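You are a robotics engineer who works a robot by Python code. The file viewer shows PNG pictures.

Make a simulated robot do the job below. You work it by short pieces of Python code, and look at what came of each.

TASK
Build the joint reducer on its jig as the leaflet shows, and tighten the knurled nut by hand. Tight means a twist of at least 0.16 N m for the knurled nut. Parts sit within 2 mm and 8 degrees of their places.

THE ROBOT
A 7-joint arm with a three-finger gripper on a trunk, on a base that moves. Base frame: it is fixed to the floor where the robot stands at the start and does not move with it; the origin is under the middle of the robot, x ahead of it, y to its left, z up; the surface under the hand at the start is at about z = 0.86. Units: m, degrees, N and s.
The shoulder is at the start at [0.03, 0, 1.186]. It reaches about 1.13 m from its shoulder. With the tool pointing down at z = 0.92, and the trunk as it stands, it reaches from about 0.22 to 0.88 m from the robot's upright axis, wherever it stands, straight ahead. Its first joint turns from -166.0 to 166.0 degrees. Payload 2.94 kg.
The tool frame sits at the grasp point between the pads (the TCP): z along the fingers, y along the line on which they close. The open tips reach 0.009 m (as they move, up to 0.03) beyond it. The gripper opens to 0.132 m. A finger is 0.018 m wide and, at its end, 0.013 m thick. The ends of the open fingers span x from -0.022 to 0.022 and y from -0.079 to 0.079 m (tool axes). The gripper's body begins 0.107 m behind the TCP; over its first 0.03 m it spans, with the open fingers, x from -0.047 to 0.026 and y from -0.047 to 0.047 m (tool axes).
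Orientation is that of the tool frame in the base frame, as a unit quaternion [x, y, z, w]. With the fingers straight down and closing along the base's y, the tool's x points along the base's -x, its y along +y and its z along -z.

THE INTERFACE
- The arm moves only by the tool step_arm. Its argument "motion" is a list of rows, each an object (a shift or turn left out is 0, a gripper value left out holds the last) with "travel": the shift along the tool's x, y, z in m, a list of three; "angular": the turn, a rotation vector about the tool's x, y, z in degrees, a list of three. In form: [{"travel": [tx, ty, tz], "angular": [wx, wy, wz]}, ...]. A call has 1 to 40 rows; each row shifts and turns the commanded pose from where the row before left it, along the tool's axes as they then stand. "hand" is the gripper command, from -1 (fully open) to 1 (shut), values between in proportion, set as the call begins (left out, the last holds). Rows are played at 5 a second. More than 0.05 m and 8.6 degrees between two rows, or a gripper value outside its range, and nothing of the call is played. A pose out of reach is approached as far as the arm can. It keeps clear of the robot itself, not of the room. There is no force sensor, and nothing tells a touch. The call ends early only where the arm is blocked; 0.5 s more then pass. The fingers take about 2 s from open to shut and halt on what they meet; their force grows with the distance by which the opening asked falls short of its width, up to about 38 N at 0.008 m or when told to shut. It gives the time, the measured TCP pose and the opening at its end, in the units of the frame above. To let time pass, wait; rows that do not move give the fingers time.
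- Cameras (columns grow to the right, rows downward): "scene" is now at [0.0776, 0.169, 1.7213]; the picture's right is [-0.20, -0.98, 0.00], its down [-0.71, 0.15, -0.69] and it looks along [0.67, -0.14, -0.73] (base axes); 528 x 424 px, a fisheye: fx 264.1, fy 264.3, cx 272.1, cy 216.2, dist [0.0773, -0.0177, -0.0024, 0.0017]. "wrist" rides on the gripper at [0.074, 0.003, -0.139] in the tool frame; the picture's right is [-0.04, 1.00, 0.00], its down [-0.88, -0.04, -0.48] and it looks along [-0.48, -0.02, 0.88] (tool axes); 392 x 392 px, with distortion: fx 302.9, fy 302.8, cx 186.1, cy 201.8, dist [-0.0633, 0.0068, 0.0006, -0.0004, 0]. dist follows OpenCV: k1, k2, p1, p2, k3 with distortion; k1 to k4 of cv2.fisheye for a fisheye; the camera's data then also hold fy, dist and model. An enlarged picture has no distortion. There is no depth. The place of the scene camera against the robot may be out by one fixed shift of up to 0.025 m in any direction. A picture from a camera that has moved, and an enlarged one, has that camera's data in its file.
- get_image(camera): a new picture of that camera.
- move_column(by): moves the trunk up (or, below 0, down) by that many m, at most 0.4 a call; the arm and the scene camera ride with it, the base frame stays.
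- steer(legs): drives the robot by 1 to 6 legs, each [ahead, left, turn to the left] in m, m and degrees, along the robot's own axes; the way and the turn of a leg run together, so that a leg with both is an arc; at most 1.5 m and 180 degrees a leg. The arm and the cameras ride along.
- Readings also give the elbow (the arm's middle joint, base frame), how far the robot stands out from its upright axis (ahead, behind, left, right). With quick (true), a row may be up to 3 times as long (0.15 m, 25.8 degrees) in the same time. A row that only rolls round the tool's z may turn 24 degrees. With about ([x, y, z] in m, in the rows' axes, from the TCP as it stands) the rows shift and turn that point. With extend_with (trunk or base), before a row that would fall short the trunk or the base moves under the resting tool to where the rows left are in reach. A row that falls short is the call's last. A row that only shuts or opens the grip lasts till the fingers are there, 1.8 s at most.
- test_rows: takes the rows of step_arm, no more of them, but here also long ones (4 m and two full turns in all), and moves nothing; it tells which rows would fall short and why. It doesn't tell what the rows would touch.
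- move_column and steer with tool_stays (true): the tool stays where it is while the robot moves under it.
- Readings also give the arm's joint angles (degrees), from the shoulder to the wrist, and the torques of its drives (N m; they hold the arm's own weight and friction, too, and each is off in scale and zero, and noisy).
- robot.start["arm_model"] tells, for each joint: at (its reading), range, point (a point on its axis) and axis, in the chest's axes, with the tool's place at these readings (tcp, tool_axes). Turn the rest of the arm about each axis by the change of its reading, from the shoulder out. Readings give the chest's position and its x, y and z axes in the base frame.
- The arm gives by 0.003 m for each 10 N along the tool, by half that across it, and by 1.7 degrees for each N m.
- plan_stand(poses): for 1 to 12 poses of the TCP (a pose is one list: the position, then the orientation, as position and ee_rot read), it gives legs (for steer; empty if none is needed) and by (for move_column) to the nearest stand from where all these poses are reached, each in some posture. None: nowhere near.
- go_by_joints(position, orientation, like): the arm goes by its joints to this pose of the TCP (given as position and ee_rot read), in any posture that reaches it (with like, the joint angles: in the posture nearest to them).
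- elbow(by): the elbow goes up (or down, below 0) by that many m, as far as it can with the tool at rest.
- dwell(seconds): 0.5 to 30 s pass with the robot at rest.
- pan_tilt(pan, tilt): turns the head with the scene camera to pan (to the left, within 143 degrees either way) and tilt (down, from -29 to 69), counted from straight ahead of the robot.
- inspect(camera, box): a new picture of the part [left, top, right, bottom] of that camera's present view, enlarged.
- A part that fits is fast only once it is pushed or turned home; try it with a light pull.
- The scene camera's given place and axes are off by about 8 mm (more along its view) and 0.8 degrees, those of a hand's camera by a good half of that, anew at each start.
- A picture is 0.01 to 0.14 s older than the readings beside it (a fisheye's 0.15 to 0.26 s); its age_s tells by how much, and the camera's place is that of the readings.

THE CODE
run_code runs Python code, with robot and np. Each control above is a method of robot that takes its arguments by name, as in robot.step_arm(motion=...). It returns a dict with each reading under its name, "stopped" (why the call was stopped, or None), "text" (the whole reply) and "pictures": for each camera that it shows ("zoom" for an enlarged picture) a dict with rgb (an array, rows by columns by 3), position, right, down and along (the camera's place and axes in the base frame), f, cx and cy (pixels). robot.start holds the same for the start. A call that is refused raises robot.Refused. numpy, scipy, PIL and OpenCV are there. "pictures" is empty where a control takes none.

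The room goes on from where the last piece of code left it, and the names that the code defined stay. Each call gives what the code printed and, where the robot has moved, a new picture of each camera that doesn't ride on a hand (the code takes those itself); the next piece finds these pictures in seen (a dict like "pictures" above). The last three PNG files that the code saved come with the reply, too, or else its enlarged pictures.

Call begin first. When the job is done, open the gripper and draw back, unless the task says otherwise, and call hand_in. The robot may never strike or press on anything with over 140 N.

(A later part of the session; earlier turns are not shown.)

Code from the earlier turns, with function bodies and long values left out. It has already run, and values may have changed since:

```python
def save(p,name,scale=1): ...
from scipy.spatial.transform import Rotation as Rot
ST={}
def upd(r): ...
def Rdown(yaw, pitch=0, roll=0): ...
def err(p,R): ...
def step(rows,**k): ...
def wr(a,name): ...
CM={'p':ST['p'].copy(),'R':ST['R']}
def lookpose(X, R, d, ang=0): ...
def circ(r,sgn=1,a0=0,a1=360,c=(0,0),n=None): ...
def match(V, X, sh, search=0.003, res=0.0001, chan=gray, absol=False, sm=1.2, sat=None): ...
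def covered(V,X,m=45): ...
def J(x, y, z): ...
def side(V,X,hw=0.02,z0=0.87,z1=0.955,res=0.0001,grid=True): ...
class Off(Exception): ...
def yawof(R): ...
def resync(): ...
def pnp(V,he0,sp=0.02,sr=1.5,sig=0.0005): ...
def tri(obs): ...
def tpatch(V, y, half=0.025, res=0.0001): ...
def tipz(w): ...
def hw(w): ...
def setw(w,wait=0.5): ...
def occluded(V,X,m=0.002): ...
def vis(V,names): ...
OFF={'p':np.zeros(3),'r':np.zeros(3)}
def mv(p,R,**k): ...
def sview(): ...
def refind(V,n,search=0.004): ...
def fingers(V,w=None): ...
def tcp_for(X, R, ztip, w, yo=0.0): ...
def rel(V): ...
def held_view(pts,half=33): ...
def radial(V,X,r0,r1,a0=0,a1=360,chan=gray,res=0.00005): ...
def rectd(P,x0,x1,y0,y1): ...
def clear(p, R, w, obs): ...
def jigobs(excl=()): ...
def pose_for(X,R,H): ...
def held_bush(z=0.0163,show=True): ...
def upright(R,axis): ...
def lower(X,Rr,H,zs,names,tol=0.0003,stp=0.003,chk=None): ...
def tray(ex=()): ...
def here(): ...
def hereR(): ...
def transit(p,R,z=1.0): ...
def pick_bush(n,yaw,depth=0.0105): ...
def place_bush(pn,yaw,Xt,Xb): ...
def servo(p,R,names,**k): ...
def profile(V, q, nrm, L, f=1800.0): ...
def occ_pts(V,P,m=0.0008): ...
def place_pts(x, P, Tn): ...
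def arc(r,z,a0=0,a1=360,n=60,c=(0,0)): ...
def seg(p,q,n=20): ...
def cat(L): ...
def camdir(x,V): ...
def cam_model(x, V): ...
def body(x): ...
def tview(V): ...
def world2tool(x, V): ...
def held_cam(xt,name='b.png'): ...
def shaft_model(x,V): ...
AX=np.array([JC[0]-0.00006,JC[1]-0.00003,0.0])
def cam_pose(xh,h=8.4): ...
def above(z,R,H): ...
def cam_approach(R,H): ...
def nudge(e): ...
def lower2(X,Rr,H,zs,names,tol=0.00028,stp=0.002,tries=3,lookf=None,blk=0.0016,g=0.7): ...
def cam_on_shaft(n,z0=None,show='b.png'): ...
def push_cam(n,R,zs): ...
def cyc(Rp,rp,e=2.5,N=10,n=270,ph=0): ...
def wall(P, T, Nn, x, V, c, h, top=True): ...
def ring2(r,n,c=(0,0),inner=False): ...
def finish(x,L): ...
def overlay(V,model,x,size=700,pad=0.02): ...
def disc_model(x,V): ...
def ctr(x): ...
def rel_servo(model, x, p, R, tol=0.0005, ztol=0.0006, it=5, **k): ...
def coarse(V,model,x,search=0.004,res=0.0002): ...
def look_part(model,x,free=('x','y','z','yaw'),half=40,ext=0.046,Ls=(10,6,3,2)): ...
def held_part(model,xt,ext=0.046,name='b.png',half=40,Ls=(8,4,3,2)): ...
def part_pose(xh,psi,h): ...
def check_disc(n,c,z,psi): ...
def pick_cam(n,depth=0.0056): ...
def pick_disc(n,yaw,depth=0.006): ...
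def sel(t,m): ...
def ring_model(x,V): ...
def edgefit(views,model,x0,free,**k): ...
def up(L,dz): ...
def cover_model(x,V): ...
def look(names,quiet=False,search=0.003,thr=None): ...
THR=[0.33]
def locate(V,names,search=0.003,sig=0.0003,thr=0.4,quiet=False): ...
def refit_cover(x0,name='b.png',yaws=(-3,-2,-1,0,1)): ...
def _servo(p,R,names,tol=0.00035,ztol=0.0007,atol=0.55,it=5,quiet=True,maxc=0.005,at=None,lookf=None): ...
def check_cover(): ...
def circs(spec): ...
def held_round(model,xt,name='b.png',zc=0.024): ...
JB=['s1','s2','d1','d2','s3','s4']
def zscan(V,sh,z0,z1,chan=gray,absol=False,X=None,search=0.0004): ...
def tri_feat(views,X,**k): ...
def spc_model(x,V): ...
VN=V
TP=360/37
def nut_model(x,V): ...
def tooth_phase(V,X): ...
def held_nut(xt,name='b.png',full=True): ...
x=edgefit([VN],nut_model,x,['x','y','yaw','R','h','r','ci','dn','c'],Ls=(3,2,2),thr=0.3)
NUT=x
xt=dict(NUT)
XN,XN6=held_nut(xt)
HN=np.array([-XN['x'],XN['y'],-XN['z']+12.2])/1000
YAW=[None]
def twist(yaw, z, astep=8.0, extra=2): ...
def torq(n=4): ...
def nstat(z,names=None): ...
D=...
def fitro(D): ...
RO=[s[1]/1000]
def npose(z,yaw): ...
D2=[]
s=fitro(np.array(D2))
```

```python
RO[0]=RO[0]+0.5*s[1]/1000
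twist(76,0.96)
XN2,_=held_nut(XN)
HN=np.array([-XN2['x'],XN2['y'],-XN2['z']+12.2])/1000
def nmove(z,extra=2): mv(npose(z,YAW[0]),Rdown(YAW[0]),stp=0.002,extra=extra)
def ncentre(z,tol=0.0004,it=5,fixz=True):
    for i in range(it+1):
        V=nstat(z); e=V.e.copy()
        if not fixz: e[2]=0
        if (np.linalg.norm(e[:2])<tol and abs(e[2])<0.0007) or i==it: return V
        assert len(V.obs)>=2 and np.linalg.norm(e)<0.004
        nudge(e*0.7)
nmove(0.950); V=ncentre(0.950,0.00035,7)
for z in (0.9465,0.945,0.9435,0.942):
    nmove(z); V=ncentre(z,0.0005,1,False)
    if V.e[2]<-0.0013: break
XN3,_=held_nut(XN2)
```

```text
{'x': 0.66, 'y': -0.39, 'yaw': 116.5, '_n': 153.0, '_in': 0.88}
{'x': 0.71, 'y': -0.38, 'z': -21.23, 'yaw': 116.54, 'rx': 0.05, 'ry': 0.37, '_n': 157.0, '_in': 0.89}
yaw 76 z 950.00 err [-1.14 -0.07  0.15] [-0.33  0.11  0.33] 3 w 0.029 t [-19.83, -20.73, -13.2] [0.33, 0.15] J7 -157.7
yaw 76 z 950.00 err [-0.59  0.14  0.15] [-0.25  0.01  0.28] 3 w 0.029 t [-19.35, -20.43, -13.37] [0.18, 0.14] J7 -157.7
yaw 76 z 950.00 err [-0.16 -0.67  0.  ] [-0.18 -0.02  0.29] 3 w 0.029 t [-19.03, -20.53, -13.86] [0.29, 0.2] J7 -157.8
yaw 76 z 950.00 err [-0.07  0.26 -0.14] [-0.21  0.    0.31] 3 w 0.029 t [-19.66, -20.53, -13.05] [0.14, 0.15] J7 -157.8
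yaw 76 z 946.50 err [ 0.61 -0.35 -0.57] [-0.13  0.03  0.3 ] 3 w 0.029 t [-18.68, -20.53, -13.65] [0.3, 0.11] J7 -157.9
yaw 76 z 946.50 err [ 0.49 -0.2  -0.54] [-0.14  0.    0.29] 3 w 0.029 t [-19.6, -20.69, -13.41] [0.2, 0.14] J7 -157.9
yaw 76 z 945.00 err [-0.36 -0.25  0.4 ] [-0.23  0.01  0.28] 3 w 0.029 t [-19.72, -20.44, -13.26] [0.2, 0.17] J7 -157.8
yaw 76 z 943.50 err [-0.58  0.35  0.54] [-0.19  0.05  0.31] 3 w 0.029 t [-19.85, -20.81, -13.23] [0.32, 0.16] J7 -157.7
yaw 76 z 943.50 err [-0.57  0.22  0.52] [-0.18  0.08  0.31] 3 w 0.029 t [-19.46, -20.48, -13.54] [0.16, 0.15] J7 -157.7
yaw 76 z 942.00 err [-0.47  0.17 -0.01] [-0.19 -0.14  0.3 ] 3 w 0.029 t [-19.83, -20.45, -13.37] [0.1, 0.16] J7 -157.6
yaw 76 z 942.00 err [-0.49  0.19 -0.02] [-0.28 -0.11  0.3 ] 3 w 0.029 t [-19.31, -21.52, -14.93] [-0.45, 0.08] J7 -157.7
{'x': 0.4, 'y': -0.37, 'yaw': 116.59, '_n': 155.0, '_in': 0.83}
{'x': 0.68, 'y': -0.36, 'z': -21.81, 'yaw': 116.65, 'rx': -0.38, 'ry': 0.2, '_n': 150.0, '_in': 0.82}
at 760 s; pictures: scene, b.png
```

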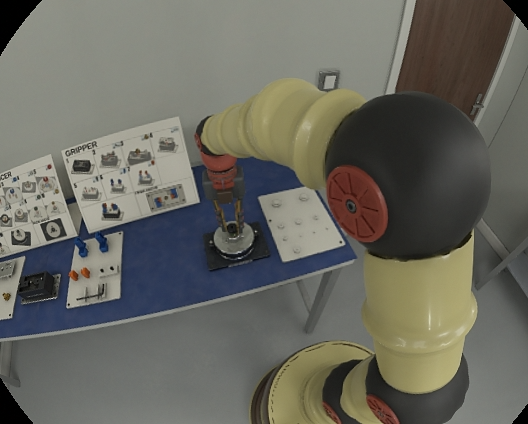

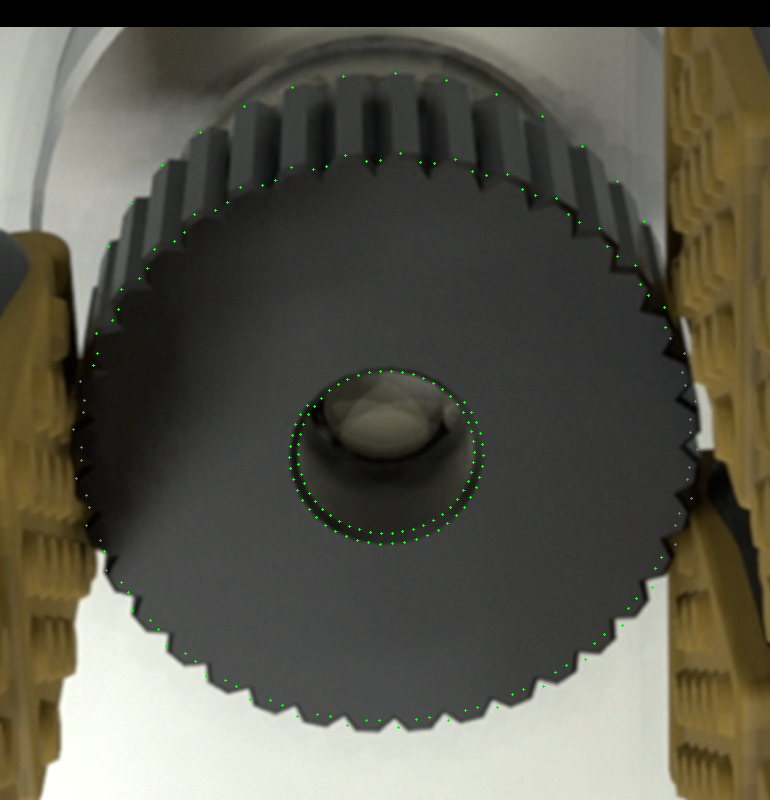

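```python
nudge(np.array([0.0006,-0.0002,0]))
for z in (0.941,0.940,0.939,0.938):
    nmove(z); V=nstat(z)
    if V.e[2]<-0.0013: break
XN3,XN6=held_nut(XN2)
Vs2=sview(); Vs2.at(AX+[0,0,0.93],44); wr(side(Vs2,AX,0.03,0.905,0.975),'a.png')
```

```text
yaw 76 z 941.00 err [-0.37  0.12 -1.01] [-0.25  0.01  0.31] 3 w 0.029 t [-18.74, -20.48, -14.35] [-0.79, 0.14] J7 -157.8
yaw 76 z 940.00 err [-0.37  0.12 -2.03] [-0.25  0.03  0.31] 3 w 0.029 t [-17.54, -19.92, -13.8] [-0.94, 0.12] J7 -157.8
{'x': 0.41, 'y': -0.37, 'yaw': 116.55, '_n': 159.0, '_in': 0.84}
{'x': 0.62, 'y': -0.37, 'z': -21.64, 'yaw': 116.5, 'rx': -0.18, 'ry': 0.08, '_n': 156.0, '_in': 0.83}
at 762 s; pictures: scene, b.png, a.png
```

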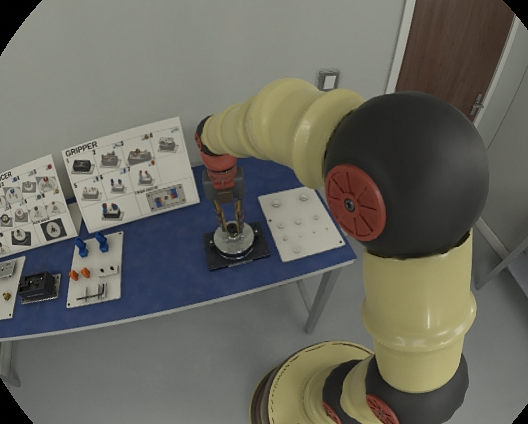

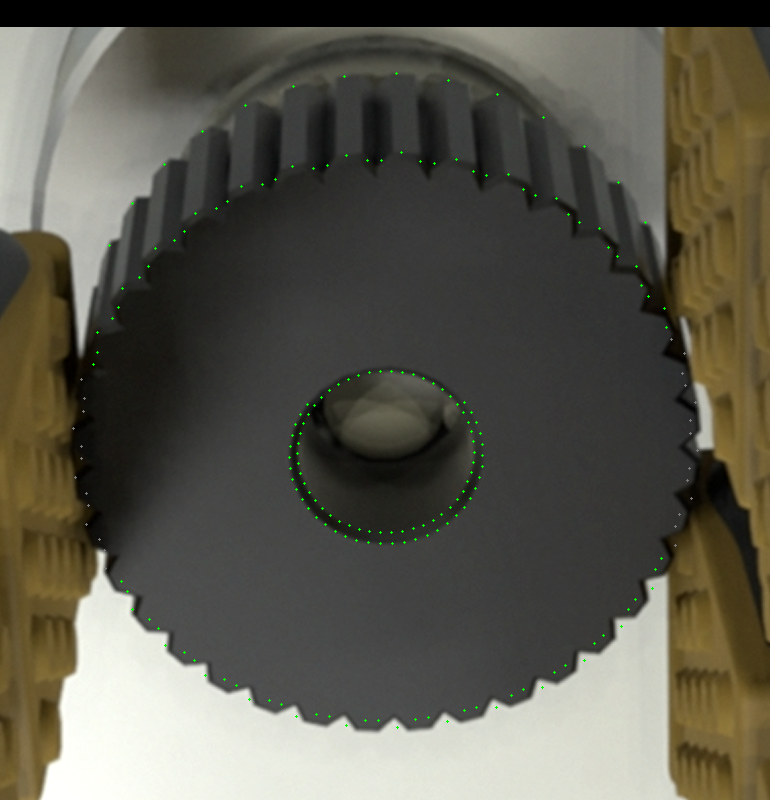

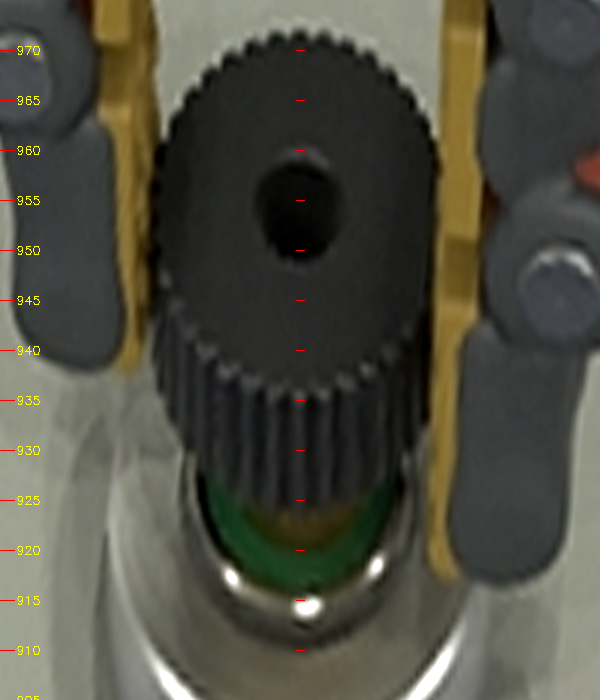

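```python
PITCH=0.00125
nudge(np.array([0.0002,0.0005,0]))
zc=0.9408; nmove(zc); nstat(zc)
for y in (30,-15,-60,-105,-150,-195,-238):
    zc-=PITCH*(YAW[0]-y)/360; twist(y,zc); V=nstat(zc); print('   nut bottom',round((zc-V.e[2])*1000,2))
    if abs(ST['r']['joint torques'][6]-0.115)>0.12: break
XN3,XN6=held_nut(XN2)
```

```text
yaw 76 z 940.80 err [-0.41  0.17 -1.24] [-0.16  0.02  0.31] 3 w 0.029 t [-18.88, -19.08, -11.95] [0.1, 0.12] J7 -157.8
yaw 30 z 940.64 err [-0.17  0.19 -1.37] [-0.07  0.12 -0.1 ] 3 w 0.029 t [-17.98, -19.04, -12.49] [0.38, 0.13] J7 -112.2
   nut bottom 942.01
yaw -15 z 940.48 err [-0.16  0.08 -1.21] [-0.01  0.2   0.01] 3 w 0.029 t [-18.11, -20.02, -13.58] [-0.6, 0.13] J7 -67.2
   nut bottom 941.69
yaw -60 z 940.33 err [ 0.01  0.29 -0.95] [-0.01  0.09 -0.11] 3 w 0.029 t [-18.77, -19.32, -12.7] [-0.09, 0.09] J7 -22.3
   nut bottom 941.28
yaw -105 z 940.17 err [-0.03  0.17 -1.08] [-0.1   0.07  0.09] 3 w 0.029 t [-18.84, -19.45, -12.57] [-0.41, 0.12] J7 22.7
   nut bottom 941.25
yaw -150 z 940.02 err [ 0.21 -0.01 -0.93] [-0.01  0.07 -0.11] 4 w 0.029 t [-20.17, -20.11, -12.49] [0.46, 0.1] J7 67.7
   nut bottom 940.95
yaw -195 z 939.86 err [ 0.66 -0.26 -1.05] [0.01 0.24 0.07] 2 w 0.029 t [-17.87, -19.08, -12.07] [0.42, 0.12] J7 113.0
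   nut bottom 940.91
yaw -238 z 939.71 err [ 0.29 -0.49 -0.88] [ 0.15  0.1  -0.01] 3 w 0.029 t [-17.92, -19.01, -12.07] [0.52, 0.14] J7 156.2
   nut bottom 940.59
{'x': 0.83, 'y': -0.47, 'yaw': 116.14, '_n': 145.0, '_in': 0.64}
{'x': 0.61, 'y': -0.48, 'z': -20.62, 'yaw': 116.19, 'rx': 0.72, 'ry': -0.17, '_n': 153.0, '_in': 0.67}
at 775 s; pictures: scene, b.png
```

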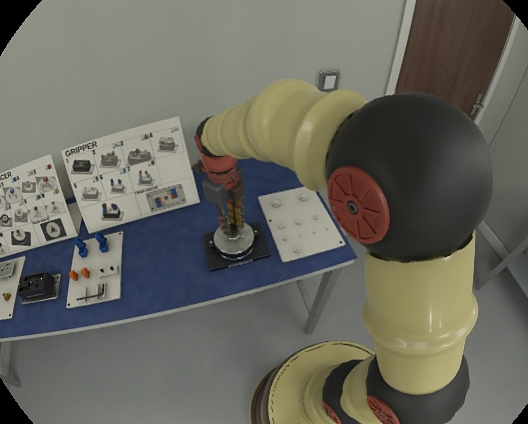

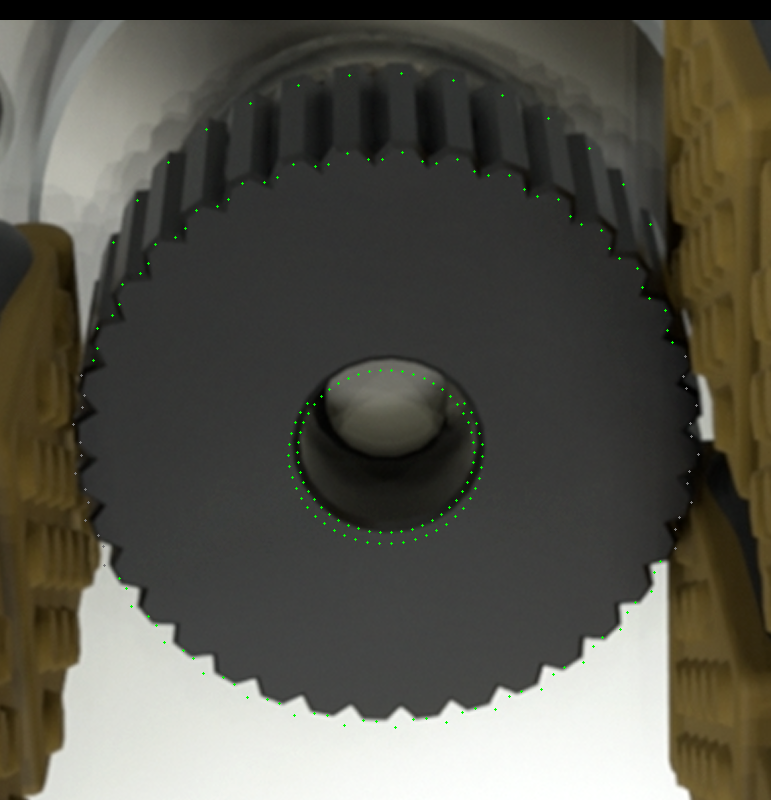

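```python
HN=np.array([-0.00035,-0.00042,0.0333])
def nut_z(V,z0):
    if not covered(V,AX+[0,0,z0],120): V.at(AX+[0,0,z0-0.002])
    sh=np.r_[circ(0.00421)]
    best=None
    for z in np.arange(z0-0.002,z0+0.0021,0.0005):
        x=dict(NUT); x.update(x=AX[0]*1000,y=AX[1]*1000,z=z*1000,rx=0,ry=0)
        ph=tooth_phase(V,ctr(x))
        for dy in (0,TP/2):
            y=dict(x); y['yaw']=ph+dy; y=edgefit([V],nut_model,y,['z','yaw'],Ls=(3,2),thr=0.3,verbose=False)
            if best is None or y['_in']*y['_n']>best['_in']*best['_n']: best=y
    print('nut top',round(best['z'],2),'phase',round(best['yaw']%TP,2),best['_n'],round(best['_in'],2)); return best
def release_rewind(zc,yaw=76):
    nmove(zc,1); setw(0.040); twist(yaw,zc); V=nstat(zc); return V
zc=0.9406; V=release_rewind(zc); xn=nut_z(V,zc+0.0122); wr(overlay(V,nut_model,xn,700),'b.png')
```

```text
yaw 76 z 940.60 err [-0.08  0.36 -1.14] [-0.04 -0.03  0.15] 3 w 0.0404 t [-18.89, -20.17, -13.01] [0.19, 0.16] J7 -157.9
nut top 953.12 phase 6.26 172 0.63
at 786 s; pictures: scene, b.png
```

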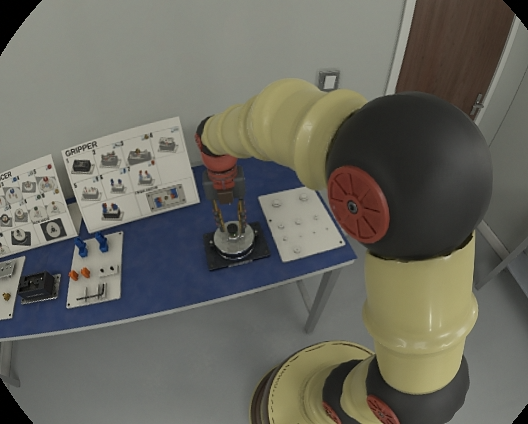

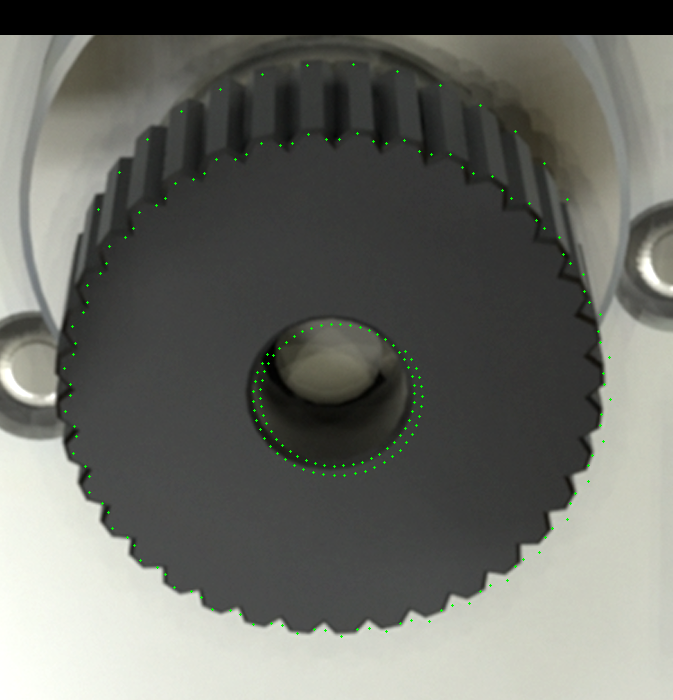

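```python
def nut_z(V,z0):
    if not covered(V,AX+[0,0,z0],120): V.at(AX+[0,0,z0-0.002])
    x=dict(NUT); x.update(x=AX[0]*1000,y=AX[1]*1000,z=z0*1000,rx=0,ry=0); best=None
    X,s=match(V,ctr(x)-[0,0,0.0004],circ(0.00421),0.0015,absol=True); x.update(x=X[0]*1000,y=X[1]*1000)
    for dy in np.arange(0,TP,TP/6):
        y=dict(x); y['yaw']=dy; y=edgefit([V],nut_model,y,['x','y','yaw'],Ls=(3,2),thr=0.3,verbose=False)
        if best is None or y['_in']*y['_n']>best['_in']*best['_n']: best=y
    # slide along the line of sight to the shaft's axis
    P=ctr(best); d=P-V.C; k=((AX-V.C)[:2]@d[:2])/(d[:2]@d[:2]); Q=V.C+k*d
    print('nut top',round(Q[2]*1000,2),'side',round(np.linalg.norm((Q-AX)[:2])*1000,2),'phase',round(best['yaw']%TP,2),best['_n'],round(best['_in'],2)); best['top']=Q[2]; return best
LOG=[]
def stroke(zc,steps,wg=0.0262,lim=0.07,pre=0.0004):
    nmove(zc); ncentre(zc,0.0005,3); setw(0.0335); print('w',setw(wg)); zc-=pre
    for y in steps:
        zc-=PITCH*(YAW[0]-y)/360; twist(y,zc); V=nstat(zc); t7=torq(3)[:,6]; print('   nut bottom',round((zc-V.e[2])*1000,2),'t7',t7); LOG.append((y,zc-V.e[2],t7.mean()))
        if abs(t7.mean()-0.115)>lim: print('TORQUE'); return zc,V,True
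    return zc,V,False
ST7=(30,-15,-60,-105,-150,-195,-238)
xn=nut_z(V,0.9528)
zc=0.9406
for k in range(2):
    zc,V,hit=stroke(zc,ST7)
    if hit: break
    zc=zc-V.e[2]; V=release_rewind(zc); xn=nut_z(V,zc+0.0122)
wr(overlay(V,nut_model,xn,700),'b.png')
```

```text
nut top 952.33 side 0.41 phase 4.78 182 0.82
yaw 76 z 940.60 err [-0.16  0.38 -1.1 ] [-0.05 -0.05  0.17] 3 w 0.0404 t [-19.08, -20.09, -13.08] [0.18, 0.13] J7 -157.9
yaw 76 z 940.60 err [ 0.51 -0.29 -0.46] [-0.02 -0.03  0.17] 3 w 0.0404 t [-19.15, -20.48, -13.27] [0.25, 0.16] J7 -157.9
yaw 76 z 940.60 err [ 0.11 -0.37  0.22] [-0.07 -0.03  0.14] 3 w 0.0404 t [-19.08, -20.12, -12.77] [0.2, 0.12] J7 -157.9
w 0.0288
yaw 30 z 940.04 err [-0.03  0.1  -0.13] [-0.01  0.13 -0.02] 3 w 0.0288 t [-18.77, -19.48, -12.25] [0.14, 0.06] J7 -112.0
   nut bottom 940.17 t7 [0.06 0.11 0.1 ]
yaw -15 z 939.88 err [-0.07 -0.16  0.08] [-0.08  0.28  0.07] 3 w 0.0288 t [-18.27, -19.93, -13.44] [-0.62, 0.13] J7 -67.2
   nut bottom 939.8 t7 [0.13 0.19 0.06]
yaw -60 z 939.73 err [-0.06 -0.14  0.21] [-0.04  0.19 -0.01] 3 w 0.0288 t [-19.43, -20.64, -13.46] [0.16, 0.14] J7 -22.3
   nut bottom 939.51 t7 [0.14 0.14 0.16]
yaw -105 z 939.57 err [-0.4  -0.09  0.04] [ 0.2  -0.09  0.15] 4 w 0.0288 t [-19.14, -21.3, -14.03] [0.0, 0.12] J7 23.0
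   nut bottom 939.53 t7 [0.12 0.12 0.17]
yaw -150 z 939.42 err [-0.3   0.05  0.04] [0.12 0.16 0.19] 4 w 0.0288 t [-19.23, -21.13, -14.05] [0.08, 0.11] J7 67.9
   nut bottom 939.37 t7 [0.11 0.13 0.13]
yaw -195 z 939.26 err [ 0.24  0.02 -0.52] [0.18 0.45 0.44] 2 w 0.0288 t [-19.86, -20.45, -12.53] [0.78, 0.15] J7 112.8
   nut bottom 939.78 t7 [0.15 0.2  0.12]
yaw -238 z 939.11 err [0.39 0.04 0.01] [0.45 0.25 0.18] 3 w 0.0288 t [-21.08, -21.79, -13.86] [0.4, 0.15] J7 156.3
   nut bottom 939.1 t7 [0.15 0.1  0.12]
yaw 76 z 939.10 err [-0.23  0.5  -0.8 ] [-0.17  0.23  0.15] 3 w 0.0396 t [-19.02, -20.36, -12.86] [0.23, 0.18] J7 -158.2
nut top 951.0 side 0.49 phase 1.58 168 0.83
yaw 76 z 939.10 err [-0.18  0.47 -0.76] [-0.15  0.26  0.17] 3 w 0.0396 t [-19.61, -20.31, -13.01] [0.22, 0.16] J7 -158.2
yaw 76 z 939.10 err [-0.17  0.46 -0.76] [-0.15  0.26  0.18] 3 w 0.0396 t [-19.05, -20.31, -13.0] [0.22, 0.13] J7 -158.2
yaw 76 z 939.10 err [ 0.46 -0.46  0.28] [-0.04  0.2   0.19] 3 w 0.0396 t [-19.2, -20.2, -13.05] [0.21, 0.16] J7 -158.3
yaw 76 z 939.10 err [-0.78 -0.25 -0.13] [-0.02  0.25  0.22] 3 w 0.0396 t [-18.89, -20.21, -13.16] [0.2, 0.1] J7 -158.1
w 0.0289
yaw 30 z 938.54 err [-0.4   0.07 -0.73] [0.06 0.12 0.11] 3 w 0.0289 t [-18.92, -18.81, -11.08] [0.75, 0.15] J7 -111.9
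   nut bottom 939.28 t7 [0.15 0.19 0.19]
yaw -15 z 938.39 err [-0.24  0.24 -0.66] [0.17 0.11 0.15] 3 w 0.0289 t [-18.43, -18.83, -11.2] [0.85, 0.11] J7 -66.9
   nut bottom 939.04 t7 [0.11 0.19 0.12]
yaw -60 z 938.23 err [ 0.05  0.38 -0.51] [0.17 0.19 0.28] 3 w 0.0289 t [-18.6, -18.37, -11.28] [0.62, 0.12] J7 -21.9
   nut bottom 938.75 t7 [0.12 0.16 0.15]
yaw -105 z 938.08 err [ 0.09  0.18 -0.67] [ 0.42 -0.05  0.22] 4 w 0.0289 t [-18.42, -18.81, -11.48] [0.72, 0.1] J7 23.1
   nut bottom 938.74 t7 [0.1  0.15 0.14]
yaw -150 z 937.92 err [ 0.18 -0.14 -0.56] [ 0.03 -0.05  0.01] 4 w 0.0289 t [-19.37, -20.3, -13.01] [0.47, 0.11] J7 68.0
   nut bottom 938.48 t7 [0.11 0.13 0.14]
yaw -195 z 937.76 err [ 0.47 -0.39 -1.15] [0.23 0.31 0.35] 2 w 0.0289 t [-20.27, -20.12, -12.24] [0.73, 0.12] J7 113.0
   nut bottom 938.92 t7 [0.12 0.17 0.14]
yaw -238 z 937.61 err [ 0.19 -0.39 -0.62] [0.2  0.12 0.2 ] 3 w 0.0289 t [-19.42, -20.47, -13.0] [0.46, 0.07] J7 156.4
   nut bottom 938.23 t7 [0.07 0.1  0.16]
yaw 76 z 938.23 err [-0.05 -1.07 -0.87] [-0.13 -0.16 -0.03] 3 w 0.0403 t [-18.94, -20.24, -13.06] [0.2, 0.18] J7 -157.9
nut top 950.26 side 0.71 phase 4.47 174 0.57
at 856 s; pictures: scene, b.png
```

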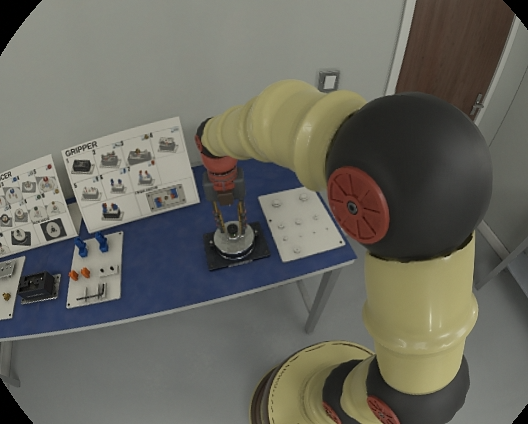

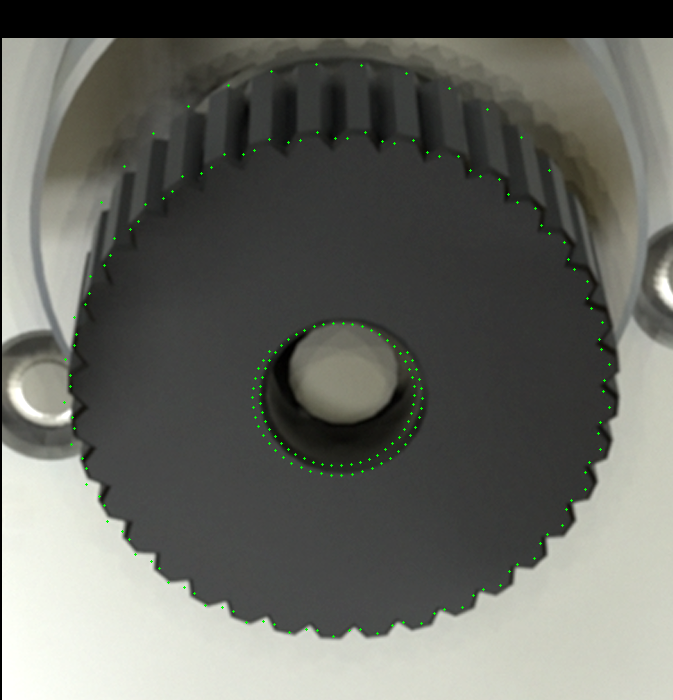

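```python
def stroke2(zc,wg=0.0262,d=15,lim=0.075,pre=0.0003):
    nmove(zc); ncentre(zc,0.0005,3); setw(0.0335); print('w',setw(wg)); zc-=pre; out=[]; k=0
    while YAW[0]-d>=-240:
        y=YAW[0]-d; zc-=PITCH*d/360; twist(y,zc,astep=7.5); t7=torq(2)[:,6].mean(); k+=1
        if abs(t7-0.13)>lim: t7=torq(6)[1:,6].mean()
        out.append((y,round(float(t7),2)))
        if abs(t7-0.13)>lim: print(out); print('TORQUE'); return zc,nstat(zc),True
    print(out); return zc,nstat(zc),False
zc,V,hit=stroke2(zc); print('nut bottom',(zc-V.e[2])*1000)
if not hit:
    zc=zc-V.e[2]; V=release_rewind(zc); xn=nut_z(V,zc+0.0122)
    zc,V,hit=stroke2(zc); print('nut bottom',(zc-V.e[2])*1000)
Vs2=sview(); Vs2.at(AX+[0,0,0.93],44); save(Vs2.tiles[0],'a.png',1.5)
```

```text
yaw 76 z 938.23 err [-0.04 -1.04 -0.85] [-0.13 -0.15  0.02] 3 w 0.0403 t [-19.11, -20.33, -13.24] [0.15, 0.14] J7 -157.8
yaw 76 z 938.23 err [ 0.4   0.8  -0.14] [-0.14 -0.18  0.03] 3 w 0.0403 t [-19.64, -20.08, -12.75] [0.1, 0.2] J7 -157.9
yaw 76 z 938.23 err [-0.3   0.23  0.04] [-0.12 -0.17  0.01] 3 w 0.0403 t [-19.2, -20.23, -12.69] [0.1, 0.17] J7 -157.8
w 0.0287
[(61, 0.2), (46, 0.19), (31, 0.11), (16, 0.12), (1, 0.09), (-14, 0.13), (-29, 0.11), (-44, 0.14), (-59, 0.16), (-74, 0.17), (-89, 0.15), (-104, 0.18), (-119, 0.15), (-134, 0.15), (-149, 0.14), (-164, 0.16), (-179, 0.14), (-194, 0.13), (-209, 0.1), (-224, 0.18), (-239, 0.14)]
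yaw -239 z 936.84 err [ 0.51  0.04 -0.79] [0.23 0.22 0.23] 3 w 0.0287 t [-19.2, -20.36, -12.96] [0.6, 0.09] J7 157.3
nut bottom 937.6221220693637
yaw 76 z 937.62 err [-0.73  0.32 -1.14] [-0.09 -0.04  0.15] 3 w 0.0394 t [-19.25, -20.35, -13.08] [0.2, 0.16] J7 -157.8
nut top 950.03 side 0.78 phase 0.12 173 0.63
yaw 76 z 937.62 err [-0.77  0.33 -1.17] [-0.1  -0.05  0.16] 3 w 0.0394 t [-19.1, -20.25, -13.16] [0.22, 0.15] J7 -157.8
yaw 76 z 937.62 err [-0.15 -0.38 -0.37] [ 0.01 -0.01  0.18] 3 w 0.0394 t [-19.17, -20.31, -13.09] [0.23, 0.07] J7 -157.9
w 0.0291
[(61, 0.15), (46, 0.13), (31, 0.17), (16, 0.12), (1, 0.15), (-14, 0.16), (-29, 0.14), (-44, 0.15), (-59, 0.18), (-74, 0.15), (-89, 0.17), (-104, 0.21)]
TORQUE
yaw -104 z 936.70 err [-0.58 -0.32 -1.01] [ 0.11  0.22 -0.01] 4 w 0.0292 t [-19.7, -20.6, -12.91] [0.23, 0.17] J7 21.5
nut bottom 937.7050157231071
at 926 s; pictures: scene, a.png
```

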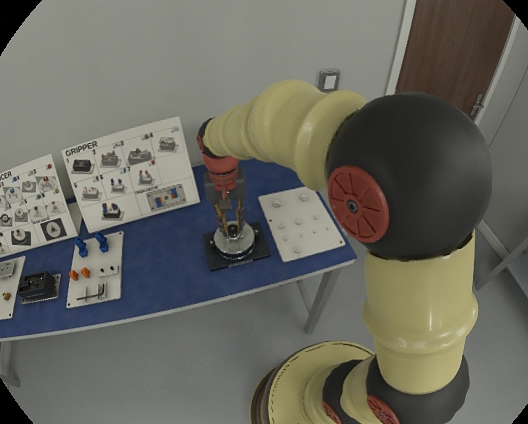

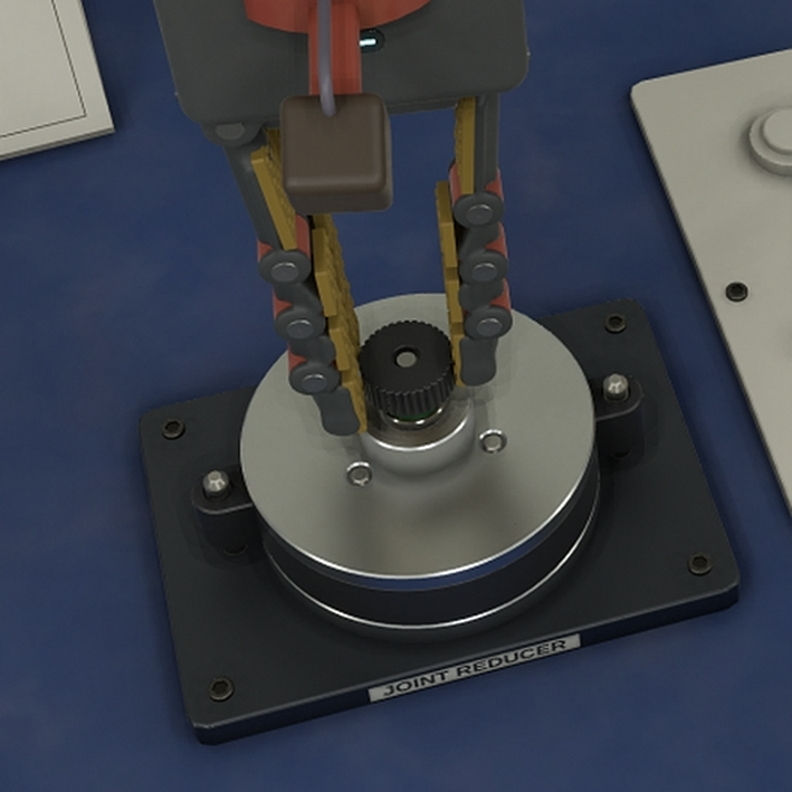

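```python
def grip_phase(prev=None):
    T=held_view([[0,0,0.024]]); x=dict(NUT); x.update(x=0.35,y=-0.42,z=-21.1,rx=0,ry=0); best=None
    X,s=match(T,ctr(x)-[0,0,0.0004],circ(0.00421),0.0015,absol=True); x.update(x=X[0]*1000,y=X[1]*1000)
    for dy in np.arange(0,TP,TP/6):
        y=dict(x); y['yaw']=dy; y=edgefit([T],nut_model,y,['x','y','yaw'],Ls=(4,3,2),thr=0.3,verbose=False)
        if best is None or y['_in']*y['_n']>best['_in']*best['_n']: best=y
    return best,T
b,T=grip_phase(); print('phase',b['yaw']%TP,b['_in'],b['x'],b['y']); wr(overlay(T,nut_model,b,600),'b.png')
for i in range(8):
    zc-=PITCH*5/360; twist(YAW[0]-5,zc); t=torq(6)[:,6]; b,T=grip_phase()
    print(YAW[0],'J7',ST['r']['joint angles'][6],'t7',t.mean().round(3),t,'phase',round(b['yaw']%TP,2),round(b['_in'],2),ST['w'])
    if t.mean()>0.115+0.27: break
```

```text
phase 4.045859719184163 0.7678571428571429 0.34714795167236656 -0.7060031663736261
-109 J7 26.6 t7 0.28 [0.28 0.3  0.3  0.26 0.31 0.23] phase 5.11 0.75 0.0292
-114 J7 31.8 t7 0.187 [0.2  0.2  0.16 0.18 0.18 0.2 ] phase 9.03 0.78 0.029
-119 J7 36.6 t7 0.227 [0.25 0.25 0.17 0.23 0.25 0.21] phase 3.66 0.77 0.029
-124 J7 41.8 t7 0.245 [0.27 0.26 0.2  0.25 0.24 0.25] phase 8.94 0.78 0.029
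-129 J7 46.1 t7 0.213 [0.26 0.24 0.21 0.23 0.15 0.19] phase 3.69 0.79 0.029
-134 J7 51.6 t7 0.202 [0.2  0.15 0.21 0.21 0.22 0.22] phase 0.51 0.79 0.029
-139 J7 56.4 t7 0.17 [0.21 0.16 0.17 0.18 0.15 0.15] phase 5.36 0.76 0.029
-144 J7 61.5 t7 0.195 [0.16 0.2  0.19 0.2  0.19 0.23] phase 7.85 0.75 0.0294
at 952 s; pictures: scene, b.png
```

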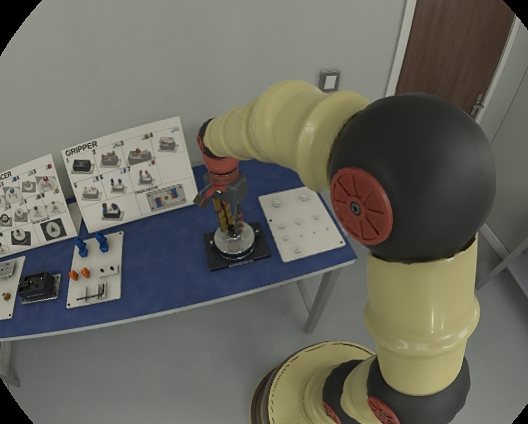

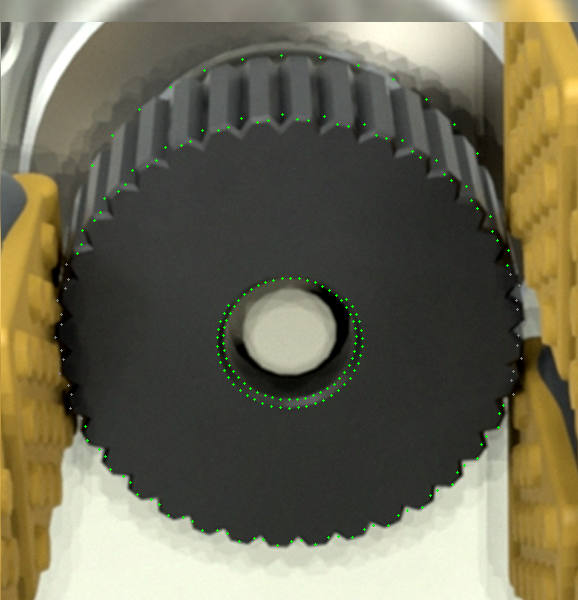

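```python
print(setw(0.018,0.8)); b,T=grip_phase(); print('phase',round(b['yaw']%TP,2),torq(4)[:,6])
for i in range(10):
    twist(YAW[0]-4,zc); t=torq(6)[:,6]; b,T=grip_phase()
    print(YAW[0],'J7',ST['r']['joint angles'][6],'t7',t.mean().round(3),t,'phase',round(b['yaw']%TP,2),round(b['_in'],2),ST['w'])
    if t.mean()>0.115+0.30: break
wr(overlay(T,nut_model,b,600),'b.png')
```

```text
0.029
phase 7.94 [0.19 0.13 0.2  0.21]
-148 J7 65.4 t7 0.332 [0.33 0.37 0.38 0.29 0.32 0.3 ] phase 1.19 0.76 0.029
-152 J7 69.2 t7 0.325 [0.37 0.28 0.38 0.28 0.34 0.3 ] phase 2.57 0.77 0.029
-156 J7 73.3 t7 0.368 [0.37 0.38 0.32 0.42 0.4  0.32] phase 4.08 0.77 0.029
-160 J7 77.4 t7 0.405 [0.46 0.39 0.4  0.47 0.4  0.31] phase 2.88 0.87 0.029
-164 J7 81.5 t7 0.397 [0.41 0.44 0.4  0.38 0.39 0.36] phase 0.76 0.81 0.029
-168 J7 85.1 t7 0.445 [0.47 0.49 0.43 0.45 0.43 0.4 ] phase 4.04 0.79 0.029
at 974 s; pictures: scene, b.png
```

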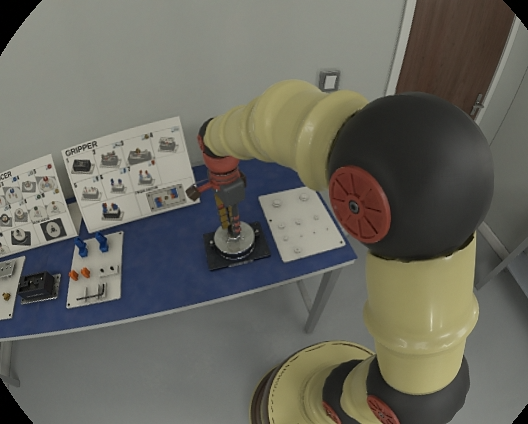

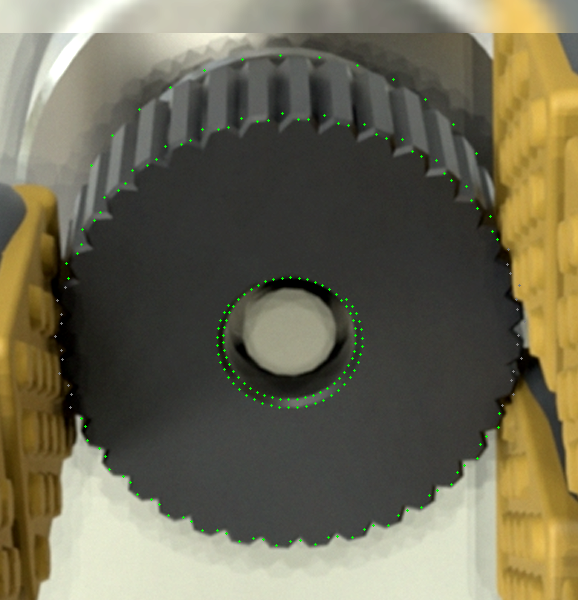

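```python
print(here())
setw(0.045)
print(here())
h=here(); mv([h[0],h[1],1.0],hereR(),stp=0.012)
print(here())
```

```text
[0.67815258 0.04689157 0.96985823]
[0.67815258 0.04689157 0.96985823]
[0.67815258 0.04689157 1.        ]
at 976 s; pictures: scene
```

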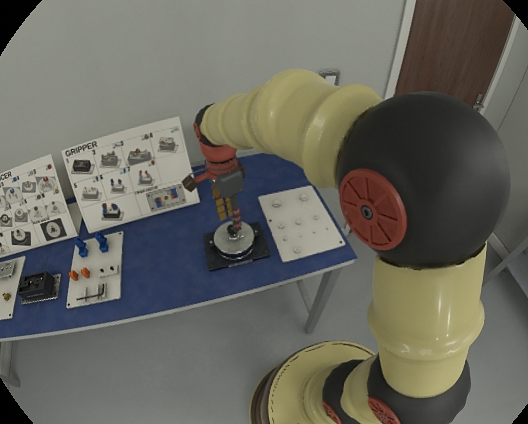

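```python
h=here(); mv([h[0],h[1],1.05],hereR(),stp=0.02)
setw(0.131)
```

```text
at 980 s; pictures: scene
```

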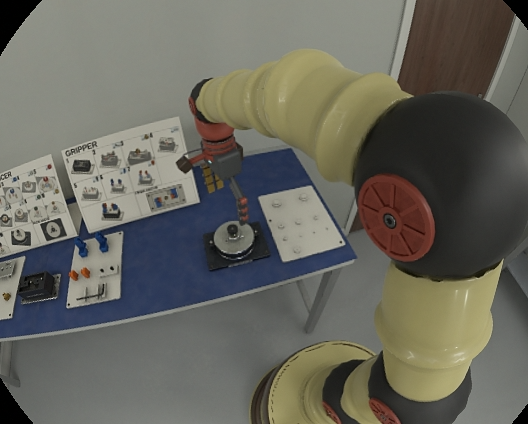

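```python
R=Rdown(-96); p=lookpose(J(0,0,0.91),R,0.24,10); print(p)
mv(p,R,extra=2)
x=check_cover()
V=look(JB); n=nut_z(V,0.9485)
pic=robot.get_image(camera='wrist')['pictures']['wrist']; save(pic,'a.png',2)
Vs2=sview(); Vs2.at(AX+[0,0,0.92],44)
```

```text
[0.68040778 0.04908098 0.99899567]
locate {'s1': (0.54, 0.03), 's2': (0.52, 0.05), 's3': (0.56, 0.05), 's4': (0.57, 0.06), 'd1': (0.39, 0.07), 'd2': (0.49, 0.13), 'sh': (0.69, 0.07)} [-0.7 -0.2  0. ] [0.05 0.06 0.01]
{'x': 678.4, 'y': 46.73, 'z': 911.24, 'yaw': 23.54, '_n': 542.0, '_in': 0.77}
{'x': 678.41, 'y': 46.74, 'z': 911.19, 'yaw': 23.53, 'rx': 0.3, 'ry': 0.05, '_n': 512.0, '_in': 0.9}
[  0.05151644   0.24043564 911.18924713] -0.09447825496263107
locate {'s1': (0.54, 0.02), 's2': (0.52, 0.04), 'd1': (0.38, 0.07), 'd2': (0.49, 0.08), 's3': (0.56, 0.07), 's4': (0.57, 0.06)} [-0.4 -0.1 -0. ] [0.02 0.12 0.  ]
nut top 948.63 side 0.13 phase 1.52 181 0.77
at 982 s; pictures: scene, b.png, a.png
```

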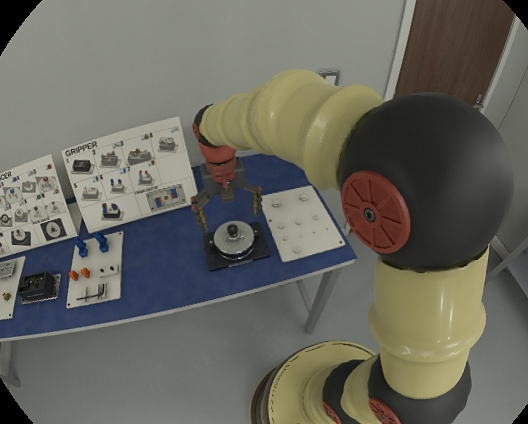

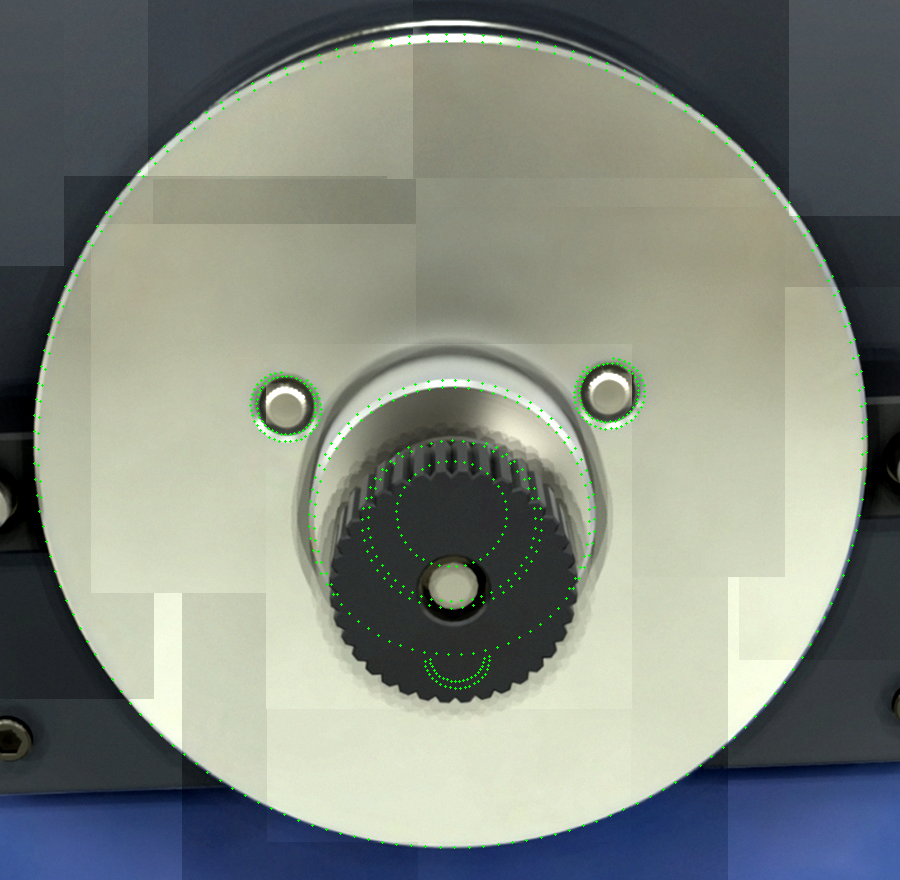

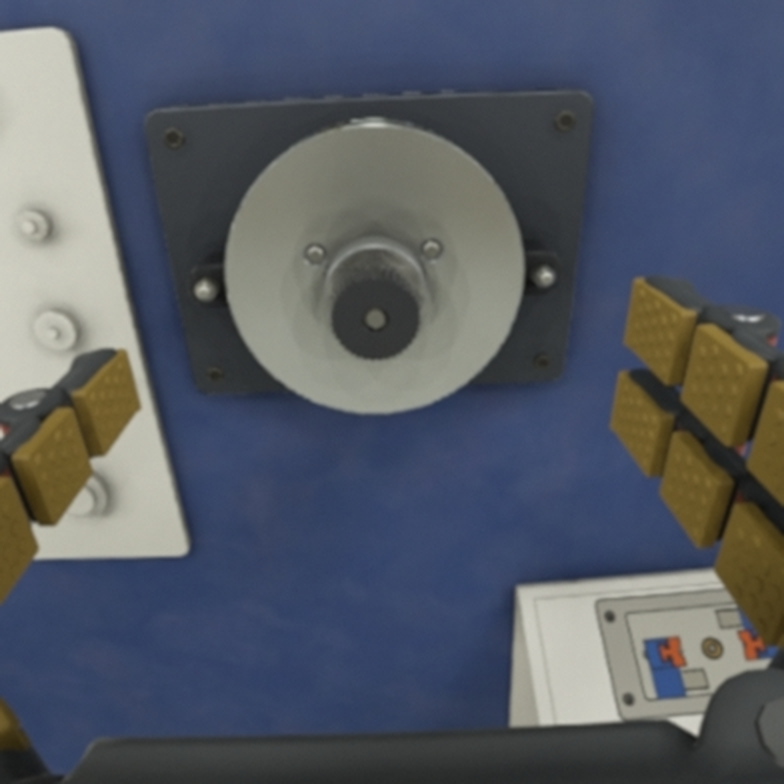

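```python
R=Rdown(-96)
h=here(); mv([h[0],h[1],1.12],R)
mv([0.60,0.18,1.14],R)
r=robot.inspect(camera='scene',box=[196,200,276,280]); save(r['pictures']['zoom'],'a.png',2)
print(r['text'][:900])
```

```text
6.36 times; it has an f, cx and cy of its own
at 986 s; pictures: scene, a.png
```

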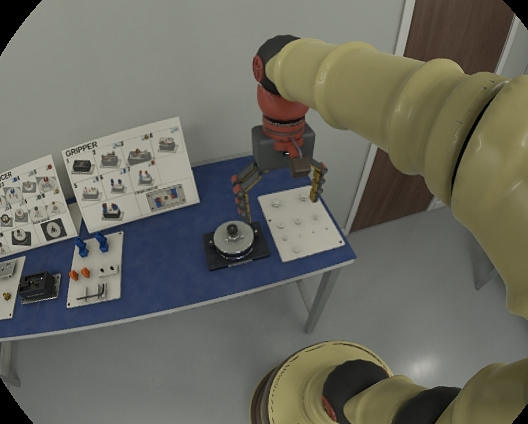

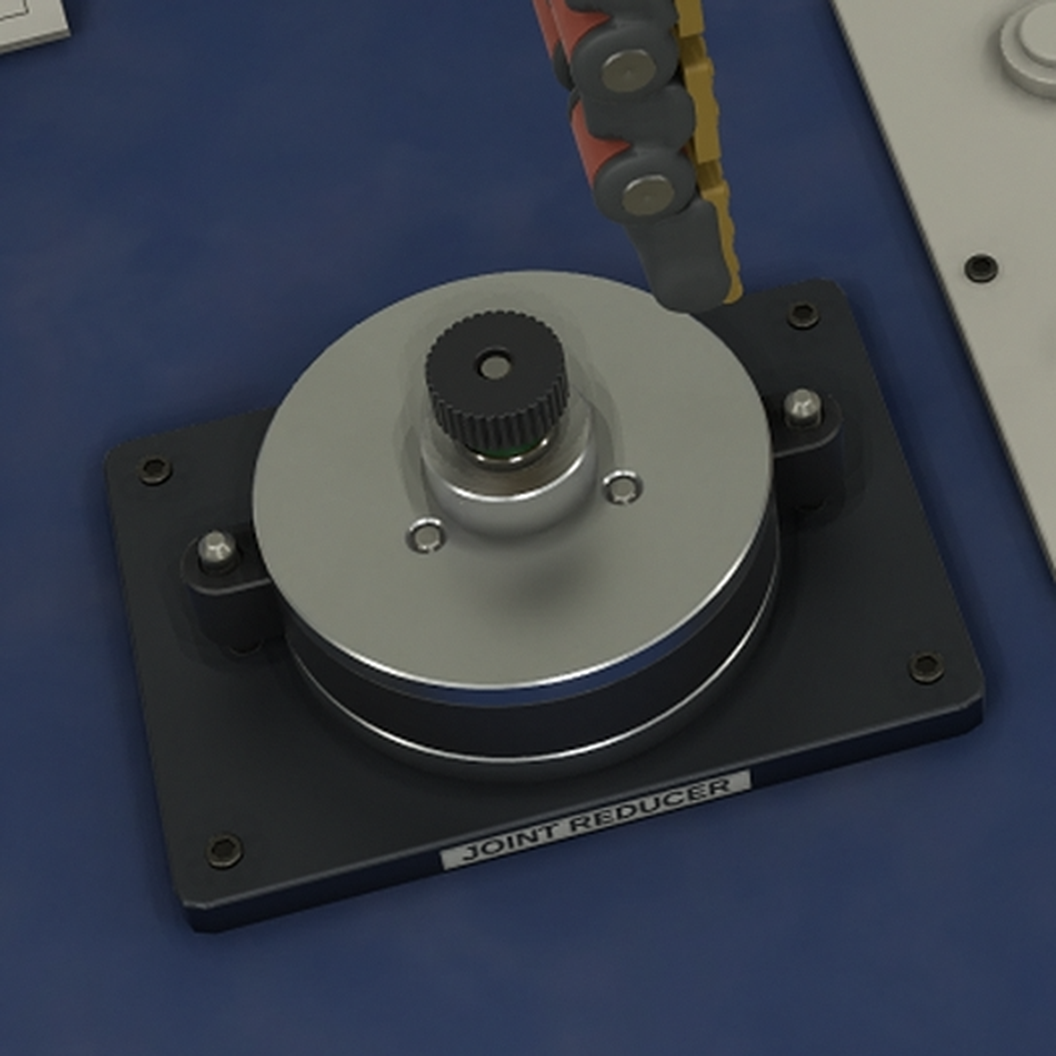

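```python
r=robot.inspect(camera='scene',box=[250,175,360,275]); save(r['pictures']['zoom'],'a.png',1.5)
r=robot.pan_tilt(pan=25,tilt=42)
pic=robot.get_image(camera='scene')['pictures']['scene']; save(pic,'b.png',2)
print(here(), r.get('opening'))
```

```text
[0.6  0.18 1.14] None
at 987 s; pictures: scene, a.png, b.png
```

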